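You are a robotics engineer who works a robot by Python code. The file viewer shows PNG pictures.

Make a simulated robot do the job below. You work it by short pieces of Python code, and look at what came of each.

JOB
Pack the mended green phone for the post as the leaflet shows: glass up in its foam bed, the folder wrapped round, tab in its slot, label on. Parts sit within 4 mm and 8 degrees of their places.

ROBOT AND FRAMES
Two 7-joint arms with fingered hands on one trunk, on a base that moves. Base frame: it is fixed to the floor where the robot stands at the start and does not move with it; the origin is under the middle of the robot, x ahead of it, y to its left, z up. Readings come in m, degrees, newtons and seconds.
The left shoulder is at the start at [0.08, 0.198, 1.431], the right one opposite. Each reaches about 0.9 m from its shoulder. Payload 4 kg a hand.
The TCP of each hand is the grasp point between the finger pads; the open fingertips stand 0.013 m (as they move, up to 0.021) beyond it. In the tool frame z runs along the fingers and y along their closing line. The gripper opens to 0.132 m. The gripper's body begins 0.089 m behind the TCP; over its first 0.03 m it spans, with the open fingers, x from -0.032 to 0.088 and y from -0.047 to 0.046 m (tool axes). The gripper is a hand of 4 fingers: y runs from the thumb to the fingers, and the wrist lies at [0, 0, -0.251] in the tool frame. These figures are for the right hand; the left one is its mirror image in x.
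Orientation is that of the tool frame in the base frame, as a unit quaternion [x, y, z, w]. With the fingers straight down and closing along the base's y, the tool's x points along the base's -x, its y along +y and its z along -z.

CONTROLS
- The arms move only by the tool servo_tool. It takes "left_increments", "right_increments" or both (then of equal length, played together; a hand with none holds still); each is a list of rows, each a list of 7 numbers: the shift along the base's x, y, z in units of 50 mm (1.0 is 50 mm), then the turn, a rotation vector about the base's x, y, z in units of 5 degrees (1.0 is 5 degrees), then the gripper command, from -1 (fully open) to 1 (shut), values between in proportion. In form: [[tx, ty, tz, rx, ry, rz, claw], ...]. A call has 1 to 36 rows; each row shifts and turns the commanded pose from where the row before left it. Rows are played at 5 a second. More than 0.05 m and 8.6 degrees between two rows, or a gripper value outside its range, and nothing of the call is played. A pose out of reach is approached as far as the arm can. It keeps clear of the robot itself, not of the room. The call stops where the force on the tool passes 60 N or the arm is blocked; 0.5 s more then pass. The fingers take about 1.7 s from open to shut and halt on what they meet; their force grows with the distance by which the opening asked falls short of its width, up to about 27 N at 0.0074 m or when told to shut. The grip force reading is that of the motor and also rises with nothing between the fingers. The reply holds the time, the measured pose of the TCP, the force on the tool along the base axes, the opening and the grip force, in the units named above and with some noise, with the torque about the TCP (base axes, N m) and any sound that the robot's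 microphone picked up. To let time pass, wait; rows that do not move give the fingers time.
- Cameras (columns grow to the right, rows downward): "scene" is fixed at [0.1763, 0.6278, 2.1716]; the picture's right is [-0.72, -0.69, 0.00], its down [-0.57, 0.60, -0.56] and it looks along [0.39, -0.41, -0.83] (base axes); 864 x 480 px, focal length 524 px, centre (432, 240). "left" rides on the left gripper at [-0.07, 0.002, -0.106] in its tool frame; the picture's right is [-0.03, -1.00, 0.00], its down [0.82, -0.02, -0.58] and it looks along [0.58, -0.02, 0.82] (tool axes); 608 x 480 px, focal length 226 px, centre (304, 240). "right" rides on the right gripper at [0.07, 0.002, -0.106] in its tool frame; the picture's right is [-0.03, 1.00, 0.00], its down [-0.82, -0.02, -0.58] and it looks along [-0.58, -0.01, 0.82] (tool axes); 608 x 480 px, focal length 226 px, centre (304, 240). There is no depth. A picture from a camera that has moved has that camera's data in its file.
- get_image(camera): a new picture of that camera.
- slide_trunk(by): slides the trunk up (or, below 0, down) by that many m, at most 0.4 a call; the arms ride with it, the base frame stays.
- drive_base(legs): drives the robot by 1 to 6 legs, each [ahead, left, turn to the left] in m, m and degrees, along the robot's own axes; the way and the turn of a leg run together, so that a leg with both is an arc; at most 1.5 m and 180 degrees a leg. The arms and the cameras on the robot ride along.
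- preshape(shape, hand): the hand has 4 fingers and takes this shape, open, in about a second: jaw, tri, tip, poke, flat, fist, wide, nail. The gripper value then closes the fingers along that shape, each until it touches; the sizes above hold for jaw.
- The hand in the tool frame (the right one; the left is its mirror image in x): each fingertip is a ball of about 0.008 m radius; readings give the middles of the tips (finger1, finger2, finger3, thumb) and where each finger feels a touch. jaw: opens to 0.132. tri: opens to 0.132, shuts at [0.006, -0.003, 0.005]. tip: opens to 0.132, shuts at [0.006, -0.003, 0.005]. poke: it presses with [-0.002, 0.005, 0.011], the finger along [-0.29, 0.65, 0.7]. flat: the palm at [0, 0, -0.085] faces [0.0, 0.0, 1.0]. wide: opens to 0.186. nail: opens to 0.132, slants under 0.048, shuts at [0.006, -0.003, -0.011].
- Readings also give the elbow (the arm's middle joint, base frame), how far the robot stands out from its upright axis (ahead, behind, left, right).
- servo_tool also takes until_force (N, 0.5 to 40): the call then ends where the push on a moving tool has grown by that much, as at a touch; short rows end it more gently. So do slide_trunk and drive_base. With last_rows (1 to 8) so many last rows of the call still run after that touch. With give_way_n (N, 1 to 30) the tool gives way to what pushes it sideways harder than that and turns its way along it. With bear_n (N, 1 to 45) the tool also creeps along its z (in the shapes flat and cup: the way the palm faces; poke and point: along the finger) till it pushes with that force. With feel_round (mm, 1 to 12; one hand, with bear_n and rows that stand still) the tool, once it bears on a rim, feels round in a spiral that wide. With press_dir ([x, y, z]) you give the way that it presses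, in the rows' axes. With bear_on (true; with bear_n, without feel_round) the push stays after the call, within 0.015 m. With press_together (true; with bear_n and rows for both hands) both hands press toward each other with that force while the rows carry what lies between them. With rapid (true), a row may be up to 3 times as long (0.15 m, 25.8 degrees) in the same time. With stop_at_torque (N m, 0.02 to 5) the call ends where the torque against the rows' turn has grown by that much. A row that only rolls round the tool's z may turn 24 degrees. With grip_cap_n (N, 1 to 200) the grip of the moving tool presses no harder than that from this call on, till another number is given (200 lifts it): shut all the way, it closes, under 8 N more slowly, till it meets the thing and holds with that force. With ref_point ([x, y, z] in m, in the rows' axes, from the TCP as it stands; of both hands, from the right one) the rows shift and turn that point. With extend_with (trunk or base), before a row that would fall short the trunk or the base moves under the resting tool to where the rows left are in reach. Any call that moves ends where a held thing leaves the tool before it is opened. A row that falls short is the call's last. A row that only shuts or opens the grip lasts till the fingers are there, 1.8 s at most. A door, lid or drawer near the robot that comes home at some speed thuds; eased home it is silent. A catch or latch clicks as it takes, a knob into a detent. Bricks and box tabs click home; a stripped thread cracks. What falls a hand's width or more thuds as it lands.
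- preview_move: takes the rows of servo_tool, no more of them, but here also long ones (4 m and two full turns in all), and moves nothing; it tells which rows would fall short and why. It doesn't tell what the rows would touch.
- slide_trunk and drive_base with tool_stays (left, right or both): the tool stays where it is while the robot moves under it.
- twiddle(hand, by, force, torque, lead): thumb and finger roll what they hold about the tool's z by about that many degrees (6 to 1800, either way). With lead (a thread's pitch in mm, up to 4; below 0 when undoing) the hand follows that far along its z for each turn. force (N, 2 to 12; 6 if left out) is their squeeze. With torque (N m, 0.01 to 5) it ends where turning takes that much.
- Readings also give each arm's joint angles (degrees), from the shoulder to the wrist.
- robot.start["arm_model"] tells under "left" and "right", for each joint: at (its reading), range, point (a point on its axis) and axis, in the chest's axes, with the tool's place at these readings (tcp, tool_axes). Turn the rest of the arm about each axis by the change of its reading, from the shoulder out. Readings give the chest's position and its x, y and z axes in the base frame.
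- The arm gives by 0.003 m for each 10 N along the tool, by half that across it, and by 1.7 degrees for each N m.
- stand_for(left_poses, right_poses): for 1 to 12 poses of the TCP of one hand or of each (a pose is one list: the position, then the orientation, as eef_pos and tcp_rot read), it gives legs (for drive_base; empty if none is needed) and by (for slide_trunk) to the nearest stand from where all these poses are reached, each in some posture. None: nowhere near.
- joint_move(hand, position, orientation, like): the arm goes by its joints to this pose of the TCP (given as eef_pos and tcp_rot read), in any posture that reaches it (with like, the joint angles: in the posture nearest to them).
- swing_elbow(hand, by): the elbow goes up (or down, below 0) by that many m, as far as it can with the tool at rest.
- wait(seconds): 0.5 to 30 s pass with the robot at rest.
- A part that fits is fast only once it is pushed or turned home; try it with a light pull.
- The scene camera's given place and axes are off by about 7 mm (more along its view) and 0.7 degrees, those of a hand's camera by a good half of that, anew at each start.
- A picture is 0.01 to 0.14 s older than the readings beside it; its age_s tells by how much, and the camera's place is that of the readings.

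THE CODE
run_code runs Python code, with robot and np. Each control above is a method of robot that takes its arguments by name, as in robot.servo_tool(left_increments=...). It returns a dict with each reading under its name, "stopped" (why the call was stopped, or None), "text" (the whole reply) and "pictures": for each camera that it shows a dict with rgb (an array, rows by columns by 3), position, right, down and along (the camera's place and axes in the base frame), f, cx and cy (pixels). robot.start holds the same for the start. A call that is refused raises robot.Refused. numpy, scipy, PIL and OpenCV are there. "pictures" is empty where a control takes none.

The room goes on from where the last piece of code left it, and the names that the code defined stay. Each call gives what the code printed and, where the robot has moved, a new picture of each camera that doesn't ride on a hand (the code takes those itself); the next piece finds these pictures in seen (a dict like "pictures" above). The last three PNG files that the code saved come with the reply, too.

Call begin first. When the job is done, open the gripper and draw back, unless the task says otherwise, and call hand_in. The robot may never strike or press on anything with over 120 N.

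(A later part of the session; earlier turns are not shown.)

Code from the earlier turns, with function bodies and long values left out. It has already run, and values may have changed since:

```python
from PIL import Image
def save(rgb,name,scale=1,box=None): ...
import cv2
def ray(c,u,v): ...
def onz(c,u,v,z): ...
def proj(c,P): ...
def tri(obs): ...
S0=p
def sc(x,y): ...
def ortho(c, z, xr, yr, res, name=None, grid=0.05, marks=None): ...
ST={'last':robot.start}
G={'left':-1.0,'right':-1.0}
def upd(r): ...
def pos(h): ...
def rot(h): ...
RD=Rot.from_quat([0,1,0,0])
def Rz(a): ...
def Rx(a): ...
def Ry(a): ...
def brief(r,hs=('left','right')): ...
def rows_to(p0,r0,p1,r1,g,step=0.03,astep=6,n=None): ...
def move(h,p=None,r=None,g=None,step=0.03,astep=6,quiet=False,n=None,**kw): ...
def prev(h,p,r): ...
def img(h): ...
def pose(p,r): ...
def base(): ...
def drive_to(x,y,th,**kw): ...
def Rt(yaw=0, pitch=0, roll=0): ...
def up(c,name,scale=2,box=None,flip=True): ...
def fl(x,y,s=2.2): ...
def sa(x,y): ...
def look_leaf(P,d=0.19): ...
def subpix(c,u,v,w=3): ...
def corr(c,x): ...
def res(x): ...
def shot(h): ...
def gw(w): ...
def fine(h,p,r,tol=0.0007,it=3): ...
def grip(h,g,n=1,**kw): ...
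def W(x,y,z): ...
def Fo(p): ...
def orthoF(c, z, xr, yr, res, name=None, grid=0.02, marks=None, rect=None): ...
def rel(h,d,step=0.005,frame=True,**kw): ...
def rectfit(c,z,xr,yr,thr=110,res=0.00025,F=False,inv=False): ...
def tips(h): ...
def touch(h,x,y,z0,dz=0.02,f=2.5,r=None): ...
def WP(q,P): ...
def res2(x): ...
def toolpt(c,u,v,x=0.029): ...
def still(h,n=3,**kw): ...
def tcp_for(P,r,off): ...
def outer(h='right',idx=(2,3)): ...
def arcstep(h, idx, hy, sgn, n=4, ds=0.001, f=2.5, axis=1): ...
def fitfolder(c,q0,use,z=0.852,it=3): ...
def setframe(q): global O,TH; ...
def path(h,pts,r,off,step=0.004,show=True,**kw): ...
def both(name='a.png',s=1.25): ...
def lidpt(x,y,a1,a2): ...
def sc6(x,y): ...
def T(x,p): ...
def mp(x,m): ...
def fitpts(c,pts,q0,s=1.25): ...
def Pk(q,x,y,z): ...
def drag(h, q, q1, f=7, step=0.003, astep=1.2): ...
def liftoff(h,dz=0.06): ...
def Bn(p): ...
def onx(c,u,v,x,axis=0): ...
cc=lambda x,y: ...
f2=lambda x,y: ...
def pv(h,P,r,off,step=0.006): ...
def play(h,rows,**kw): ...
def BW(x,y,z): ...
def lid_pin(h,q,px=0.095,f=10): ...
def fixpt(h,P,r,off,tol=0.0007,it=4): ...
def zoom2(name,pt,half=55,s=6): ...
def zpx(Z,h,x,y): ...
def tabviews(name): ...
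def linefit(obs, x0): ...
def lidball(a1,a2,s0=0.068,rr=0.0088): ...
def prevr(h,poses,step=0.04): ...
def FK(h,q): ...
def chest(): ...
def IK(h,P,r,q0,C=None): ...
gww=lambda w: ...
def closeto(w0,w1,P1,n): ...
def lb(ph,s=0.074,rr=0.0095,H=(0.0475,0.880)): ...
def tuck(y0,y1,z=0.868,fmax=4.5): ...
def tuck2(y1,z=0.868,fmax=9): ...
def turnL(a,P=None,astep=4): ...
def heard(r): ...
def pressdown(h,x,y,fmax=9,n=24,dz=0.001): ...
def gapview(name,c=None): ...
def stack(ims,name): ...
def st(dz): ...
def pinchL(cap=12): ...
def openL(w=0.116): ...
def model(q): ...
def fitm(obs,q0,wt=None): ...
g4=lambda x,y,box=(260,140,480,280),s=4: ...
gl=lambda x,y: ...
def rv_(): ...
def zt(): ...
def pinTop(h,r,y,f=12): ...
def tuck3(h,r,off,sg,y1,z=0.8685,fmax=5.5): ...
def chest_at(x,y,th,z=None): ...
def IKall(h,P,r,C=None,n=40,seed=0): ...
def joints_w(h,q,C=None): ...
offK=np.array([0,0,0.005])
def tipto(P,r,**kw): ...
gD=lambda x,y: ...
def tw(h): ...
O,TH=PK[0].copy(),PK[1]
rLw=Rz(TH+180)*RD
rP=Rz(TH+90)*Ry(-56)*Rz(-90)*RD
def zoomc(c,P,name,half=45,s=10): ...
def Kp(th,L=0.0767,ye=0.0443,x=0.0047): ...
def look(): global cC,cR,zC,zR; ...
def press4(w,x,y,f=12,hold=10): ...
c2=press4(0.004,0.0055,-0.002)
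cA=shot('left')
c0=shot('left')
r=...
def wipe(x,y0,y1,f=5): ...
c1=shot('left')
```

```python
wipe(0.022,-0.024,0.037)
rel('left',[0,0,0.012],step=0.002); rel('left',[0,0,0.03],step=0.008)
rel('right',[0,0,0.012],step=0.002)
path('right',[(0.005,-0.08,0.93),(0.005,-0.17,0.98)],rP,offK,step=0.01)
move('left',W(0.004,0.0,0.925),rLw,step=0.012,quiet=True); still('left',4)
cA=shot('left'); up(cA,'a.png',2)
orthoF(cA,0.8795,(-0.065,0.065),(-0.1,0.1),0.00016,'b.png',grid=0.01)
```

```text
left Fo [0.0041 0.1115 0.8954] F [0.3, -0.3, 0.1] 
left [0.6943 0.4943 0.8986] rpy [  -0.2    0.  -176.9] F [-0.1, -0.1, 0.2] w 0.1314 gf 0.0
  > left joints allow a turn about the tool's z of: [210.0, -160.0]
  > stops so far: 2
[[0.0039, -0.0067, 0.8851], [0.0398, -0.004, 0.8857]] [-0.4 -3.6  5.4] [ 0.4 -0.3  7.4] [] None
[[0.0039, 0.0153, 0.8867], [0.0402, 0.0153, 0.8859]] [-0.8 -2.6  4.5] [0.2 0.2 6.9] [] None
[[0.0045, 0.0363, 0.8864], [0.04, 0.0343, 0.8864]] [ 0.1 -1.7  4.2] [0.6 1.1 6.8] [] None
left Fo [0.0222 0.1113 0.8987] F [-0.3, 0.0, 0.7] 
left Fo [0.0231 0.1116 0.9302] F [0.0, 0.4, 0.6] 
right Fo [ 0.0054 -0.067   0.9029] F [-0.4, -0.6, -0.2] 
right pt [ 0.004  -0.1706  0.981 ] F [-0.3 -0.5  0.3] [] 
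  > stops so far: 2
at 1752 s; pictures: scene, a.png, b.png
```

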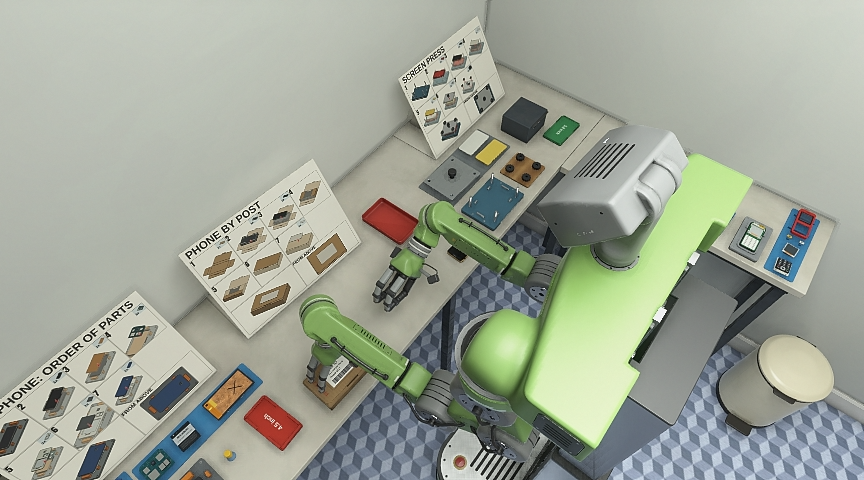

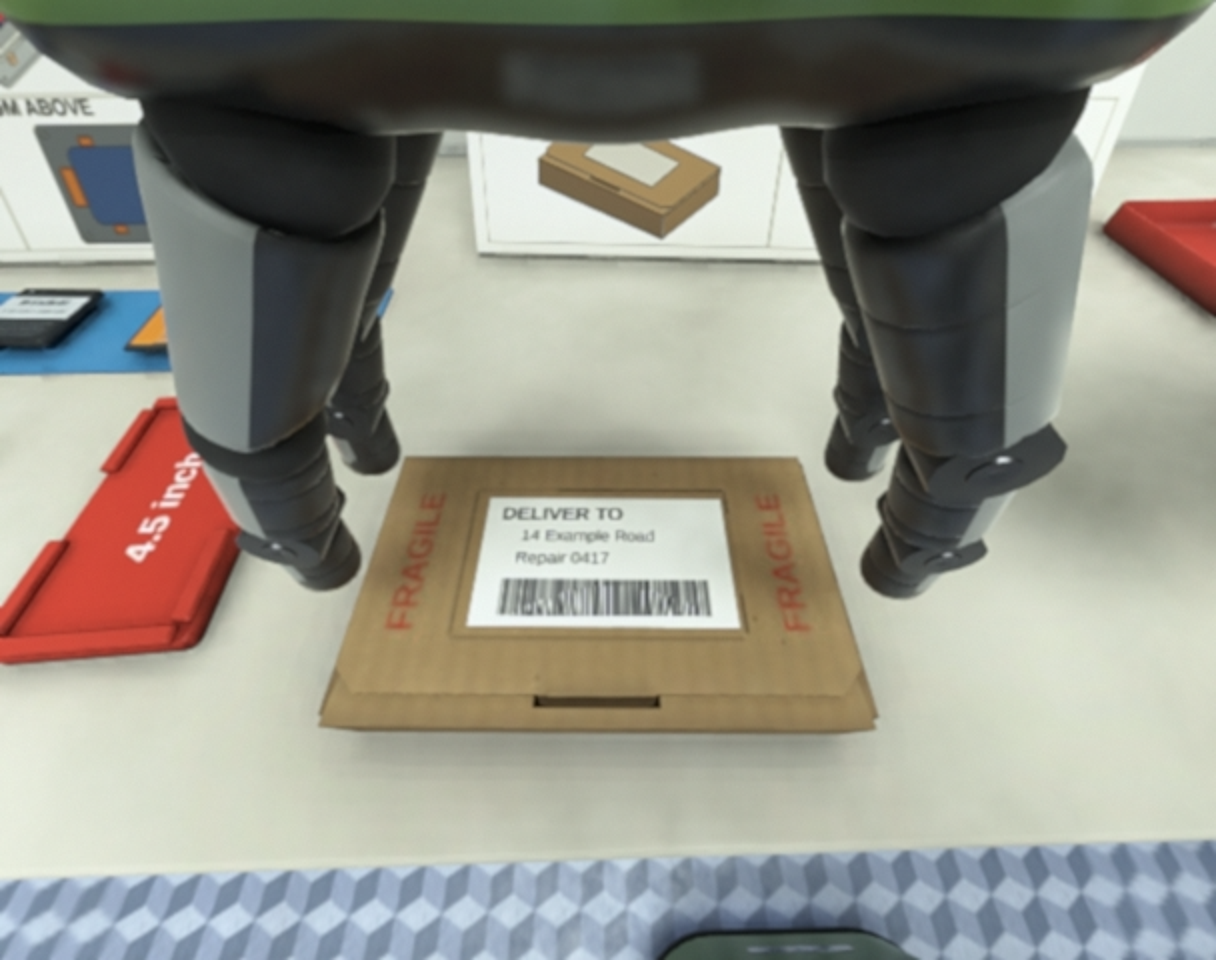

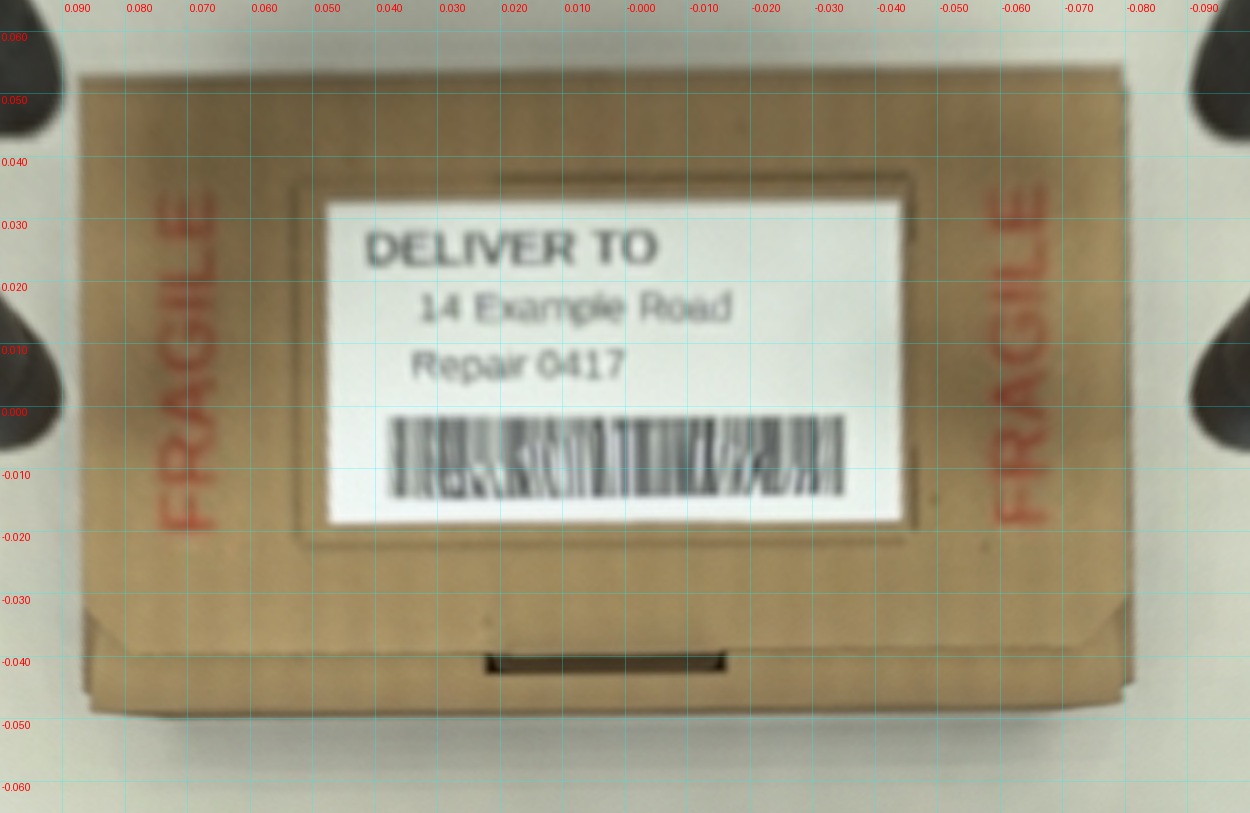

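```python
setframe([0.002,0.0035,0.5])
move('left',W(0.0,0.06,1.0),rLw,step=0.015,quiet=True)
move('right',W(0.0,-0.2,1.04),rP,step=0.015,quiet=True); grip('right',-1,n=2,grip_cap_n=200)
b=base(); drive_to(b[0]-0.17,b[1],b[2])
brief(ST['last'])
rFl=Rz(TH)*Ry(-52)*Rz(180)*RD
print(Fo(pos('left')),IK('left',W(-0.125,0.0,0.905),rFl,ST['last']['left_joint angles']))
prevr('left',[(W(-0.14,0.0,0.97),rFl),(W(-0.125,0.0,0.905),rFl)]);
```

```text
frame [0.6762 0.4448 0.    ] 3.8499999999999996
right [0.6889 0.2455 1.04  ] rpy [56.2  0.1  3.2] F [0.3, -0.1, -0.3] w 0.1312 gf 0.0
  > right joints allow a turn about the tool's z of: [210.0, -160.0]
  > stops so far: 2
base [0.0697, 0.1472, 5.4] None
left [0.5009 0.5069 1.0005] rpy [   0.     0.5 -176.7] F [0.2, -0.8, 0.7] w 0.1318 gf 0.1
right [0.5184 0.2448 1.0414] rpy [56.2  0.1  3.3] F [-0.3, -0.9, 0.0] w 0.1312 gf 0.0
  > stops so far: 2
[-0.1707  0.0737  1.0005] (array([  6., -12., -12., 127., 164.,  62.,  68.]), 1.9)
9 left hand would fall short: row 7, 8, 9 (row 7: joint 5 at its end (1 is at the shoulder); short by 0.01 m and 6.0 degrees; another posture of the arm reaches the last pose; with extend_with the robot looks for a place from which the rows are in reach)
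at 1759 s; pictures: scene
```

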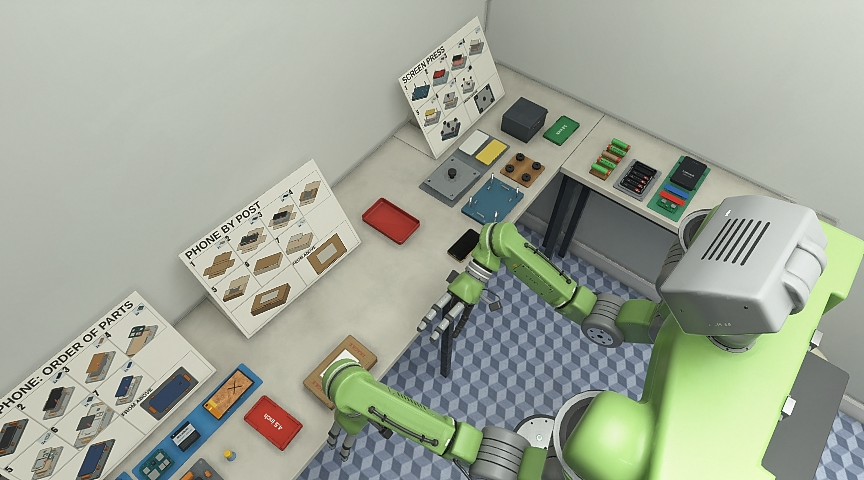

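```python
q0=ST['last']['left_joint angles']; print(q0)
for yaw in(-20,0,20,35):
    for p in(30,40,50):
        r_=Rz(TH+yaw)*Ry(-p)*Rz(180)*RD
        z=0.905-(0.106*np.cos(np.radians(p))-0.07*np.sin(np.radians(p)))
        y=-0.2*np.tan(np.radians(yaw))*0.6
        print(yaw,p,round(y,3),round(z,3),IK('left',W(-0.14,y,z),r_,q0))
```

```text
[17.3, -19.6, 80.4, 54.3, 115.7, 152.9, 6.4]
-20 30 0.044 0.848 (array([ 22.,   5., -12., 113., 164., 104.,  16.]), 1.47)
-20 40 0.044 0.869 (array([ 21.,   3., -12., 120., 164., 104.,  18.]), 4.12)
-20 50 0.044 0.89 (array([ 20.,   0., -12., 126., 164., 101.,  23.]), 6.72)
0 30 -0.0 0.848 (array([ 10., -34.,  49.,  80., 164.,  78.,  56.]), 0.0)
0 40 -0.0 0.869 (array([  9.,  -8., -12., 124., 164.,  77.,  58.]), 0.68)
0 50 -0.0 0.89 (array([  6., -13., -12., 127., 164.,  62.,  68.]), 1.9)
20 30 -0.044 0.848 (array([ -7., -33.,  49.,  80., 143.,  81.,  95.]), 0.0)
20 40 -0.044 0.869 (array([-11., -38.,  46.,  87., 139.,  71., 105.]), 0.0)
20 50 -0.044 0.89 (array([-15., -41.,  43.,  91., 132.,  62., 117.]), 0.0)
35 30 -0.084 0.848 (array([-19., -26.,  46.,  76., 128.,  93., 116.]), 0.0)
35 40 -0.084 0.869 (array([-25., -30.,  45.,  80., 119.,  89., 125.]), 0.0)
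35 50 -0.084 0.89 (array([-30., -32.,  44.,  82., 109.,  87., 134.]), 0.0)
at 1759 s; pictures: none, as the robot has not moved
```

```python
move('right',pos('right')+[0,-0.16,0.0],rot('right'),step=0.02)
rFl=Rz(TH+20)*Ry(-50)*Rz(180)*RD
rows=prevr('left',[(W(-0.16,-0.02,0.97),rFl),(W(-0.125,-0.035,0.897),rFl)])
r=move('left',W(-0.16,-0.02,0.97),rFl,step=0.015,astep=4)
if not r['stopped']:
    move('left',W(-0.125,-0.035,0.897),rFl,step=0.01); still('left',3)
    c1=shot('left'); g1=gapview(None,c1); print(Fo(c1['position']))
    r=upd(robot.wait(seconds=30)); print(heard(r))
    c2=shot('left'); g2=gapview(None,c2)
    stack([g1,g2],'b.png'); up(c2,'a.png',2)
```

```text
right [0.5193 0.0854 1.0396] rpy [56.2  0.1  3.2] F [-0.2, 1.0, 0.3] w 0.1312 gf 0.0
  > right joints allow a turn about the tool's z of: [210.0, -170.0]
  > stops so far: 2
10 every row is in reach
left [0.5185 0.4118 0.9705] rpy [  -0.1   50.3 -156.3] F [-0.5, 0.2, 0.4] w 0.1318 gf 0.1
  > left joints allow a turn about the tool's z of: [280.0, -70.0]
  > stops so far: 2
left [0.5537 0.4016 0.896 ] rpy [  -0.3   50.1 -156.3] F [-0.6, -0.4, 0.7] w 0.1318 gf 0.0
  > left joints allow a turn about the tool's z of: [290.0, -60.0]
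  > stops so far: 2
[-0.2441 -0.077   0.9117]
[]
at 1797 s; pictures: scene, b.png, a.png
```

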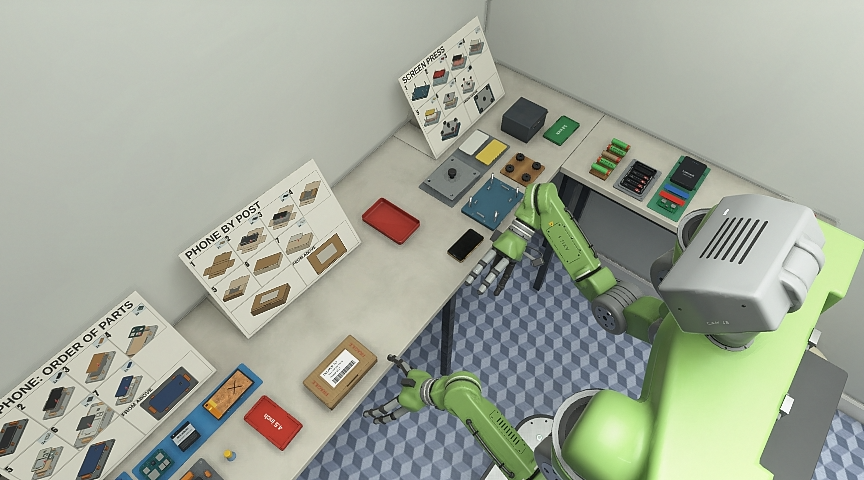

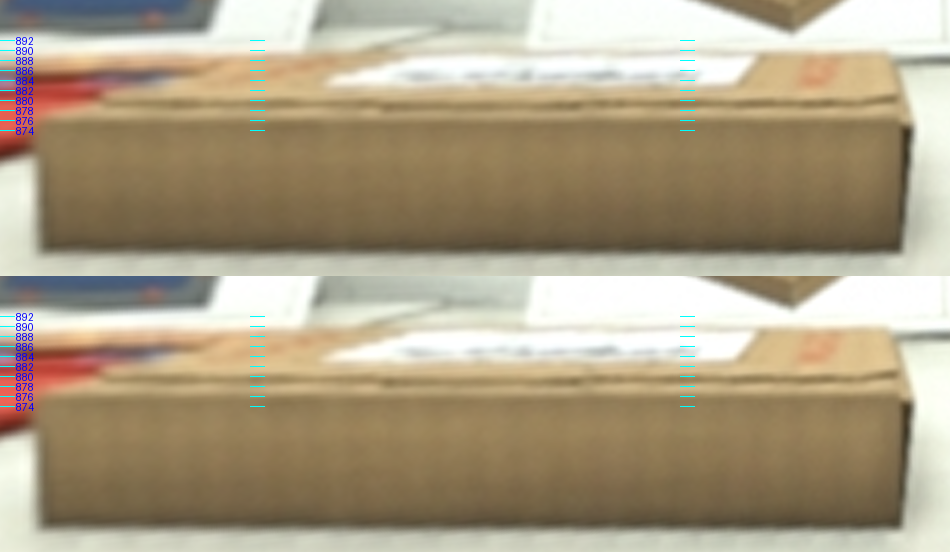

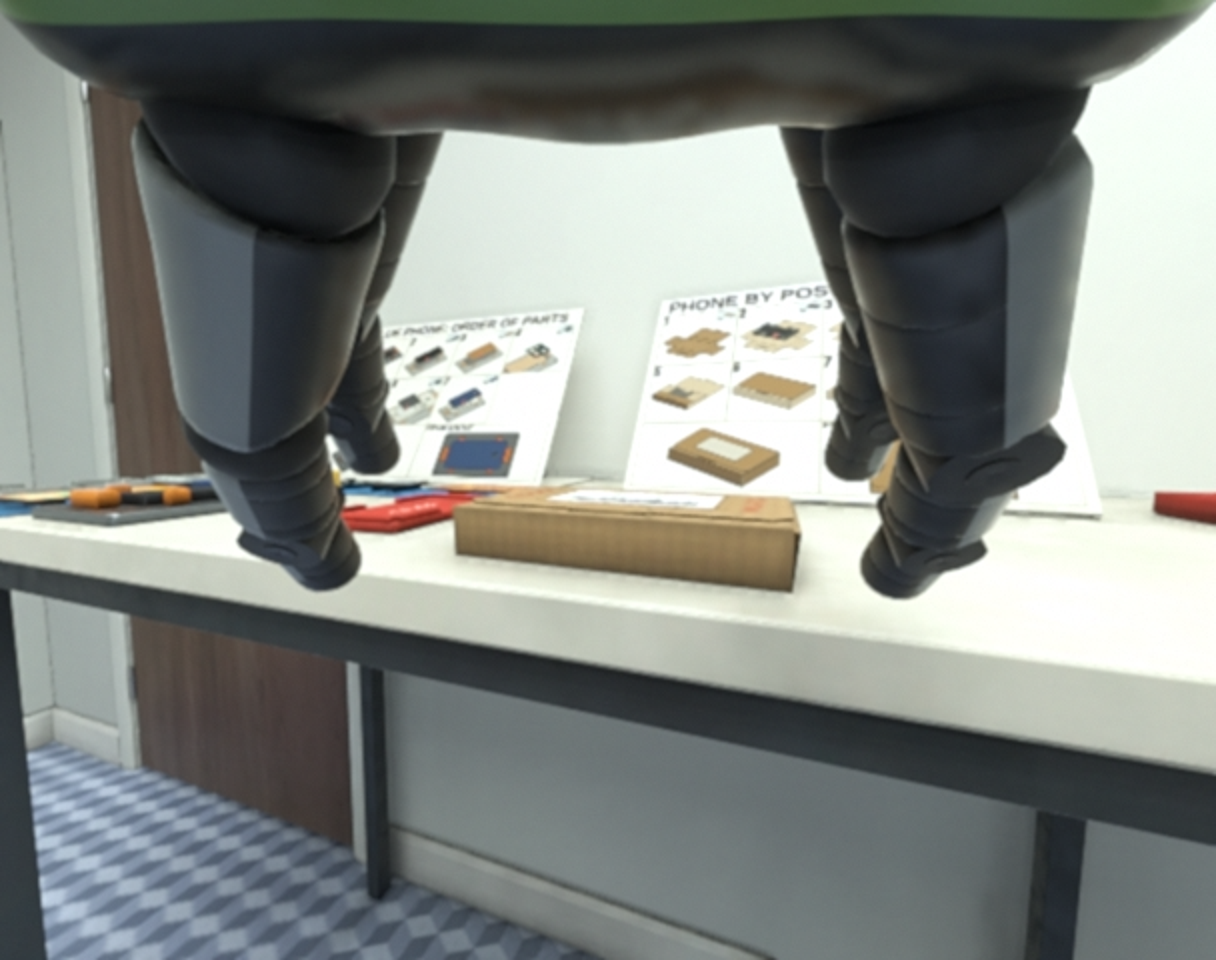

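```python
move('left',W(-0.17,-0.02,0.98),rFl,step=0.015)
b=base(); drive_to(b[0]-0.08,b[1],b[2])
r=upd(robot.wait(seconds=2)); brief(r)
c=robot.get_image(camera='scene')['pictures']['scene']
s0=np.asarray(S0['rgb'] if isinstance(S0,dict) else S0).astype(np.uint8); s1=np.asarray(c['rgb']).astype(np.uint8)
Image.fromarray(np.vstack([s0,s1])).resize((1296,1440),Image.BICUBIC).save('a.png')
d=np.abs(cv2.GaussianBlur(s0,(3,3),0).astype(int)-cv2.GaussianBlur(s1,(3,3),0).astype(int)).max(2)
Image.fromarray(np.clip(d*3,0,255).astype(np.uint8)).resize((1296,720)).save('b.png')
```

```text
left [0.5079 0.4156 0.9786] rpy [  -0.1   49.7 -156. ] F [-0.7, 0.6, -0.3] w 0.1318 gf 0.0
  > left joints allow a turn about the tool's z of: [280.0, -80.0]
  > stops so far: 2
base [-0.0122, 0.1499, 5.3] None
left [0.4274 0.4144 0.9792] rpy [   0.1   49.7 -155.9] F [-0.1, -0.2, -0.2] w 0.1318 gf 0.0
right [0.4408 0.0849 1.0412] rpy [56.2  0.2  3.2] F [0.5, 0.1, 0.4] w 0.1312 gf 0.0
  > stops so far: 2
at 1803 s; pictures: scene, a.png, b.png
```

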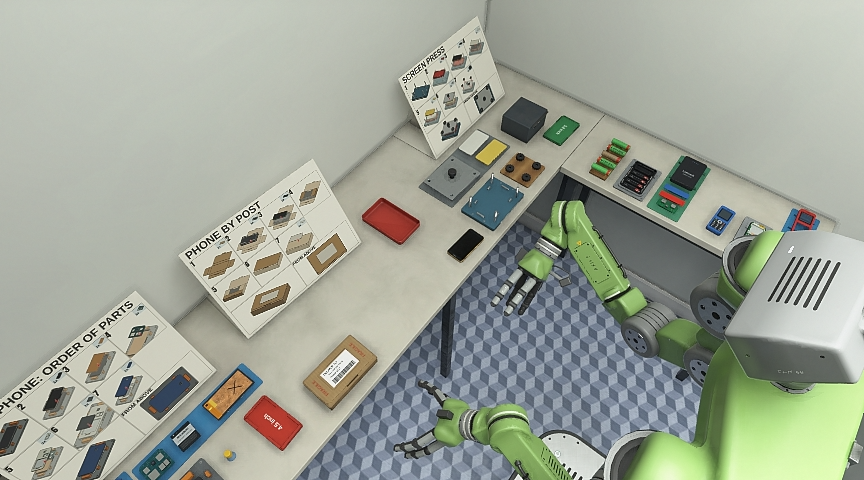

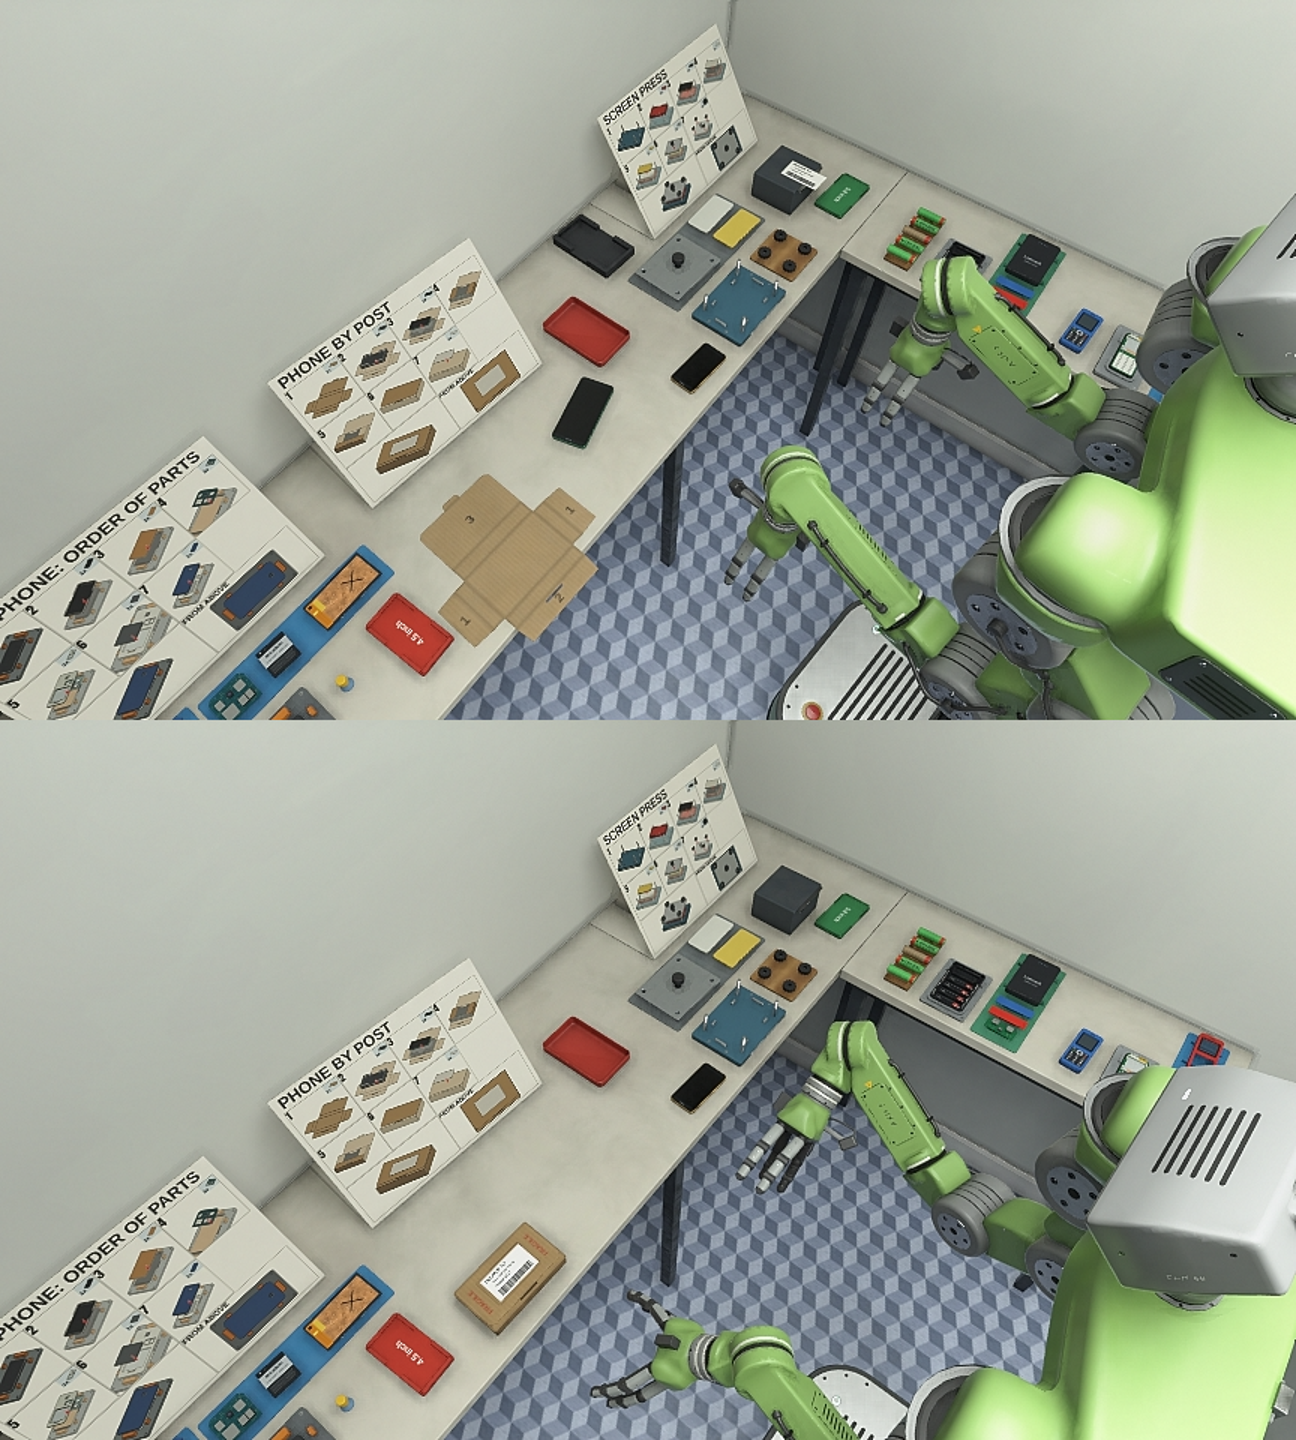

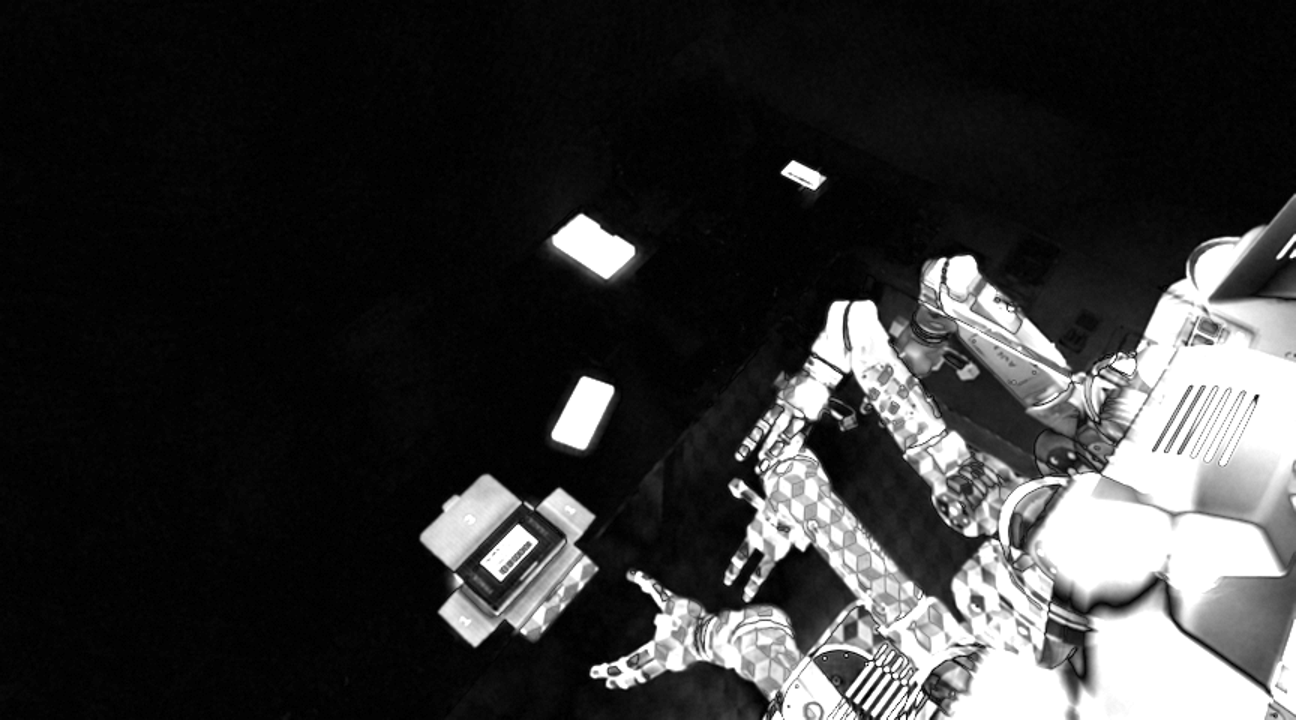

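Request:
hand_in()

```text
Handed in.
```

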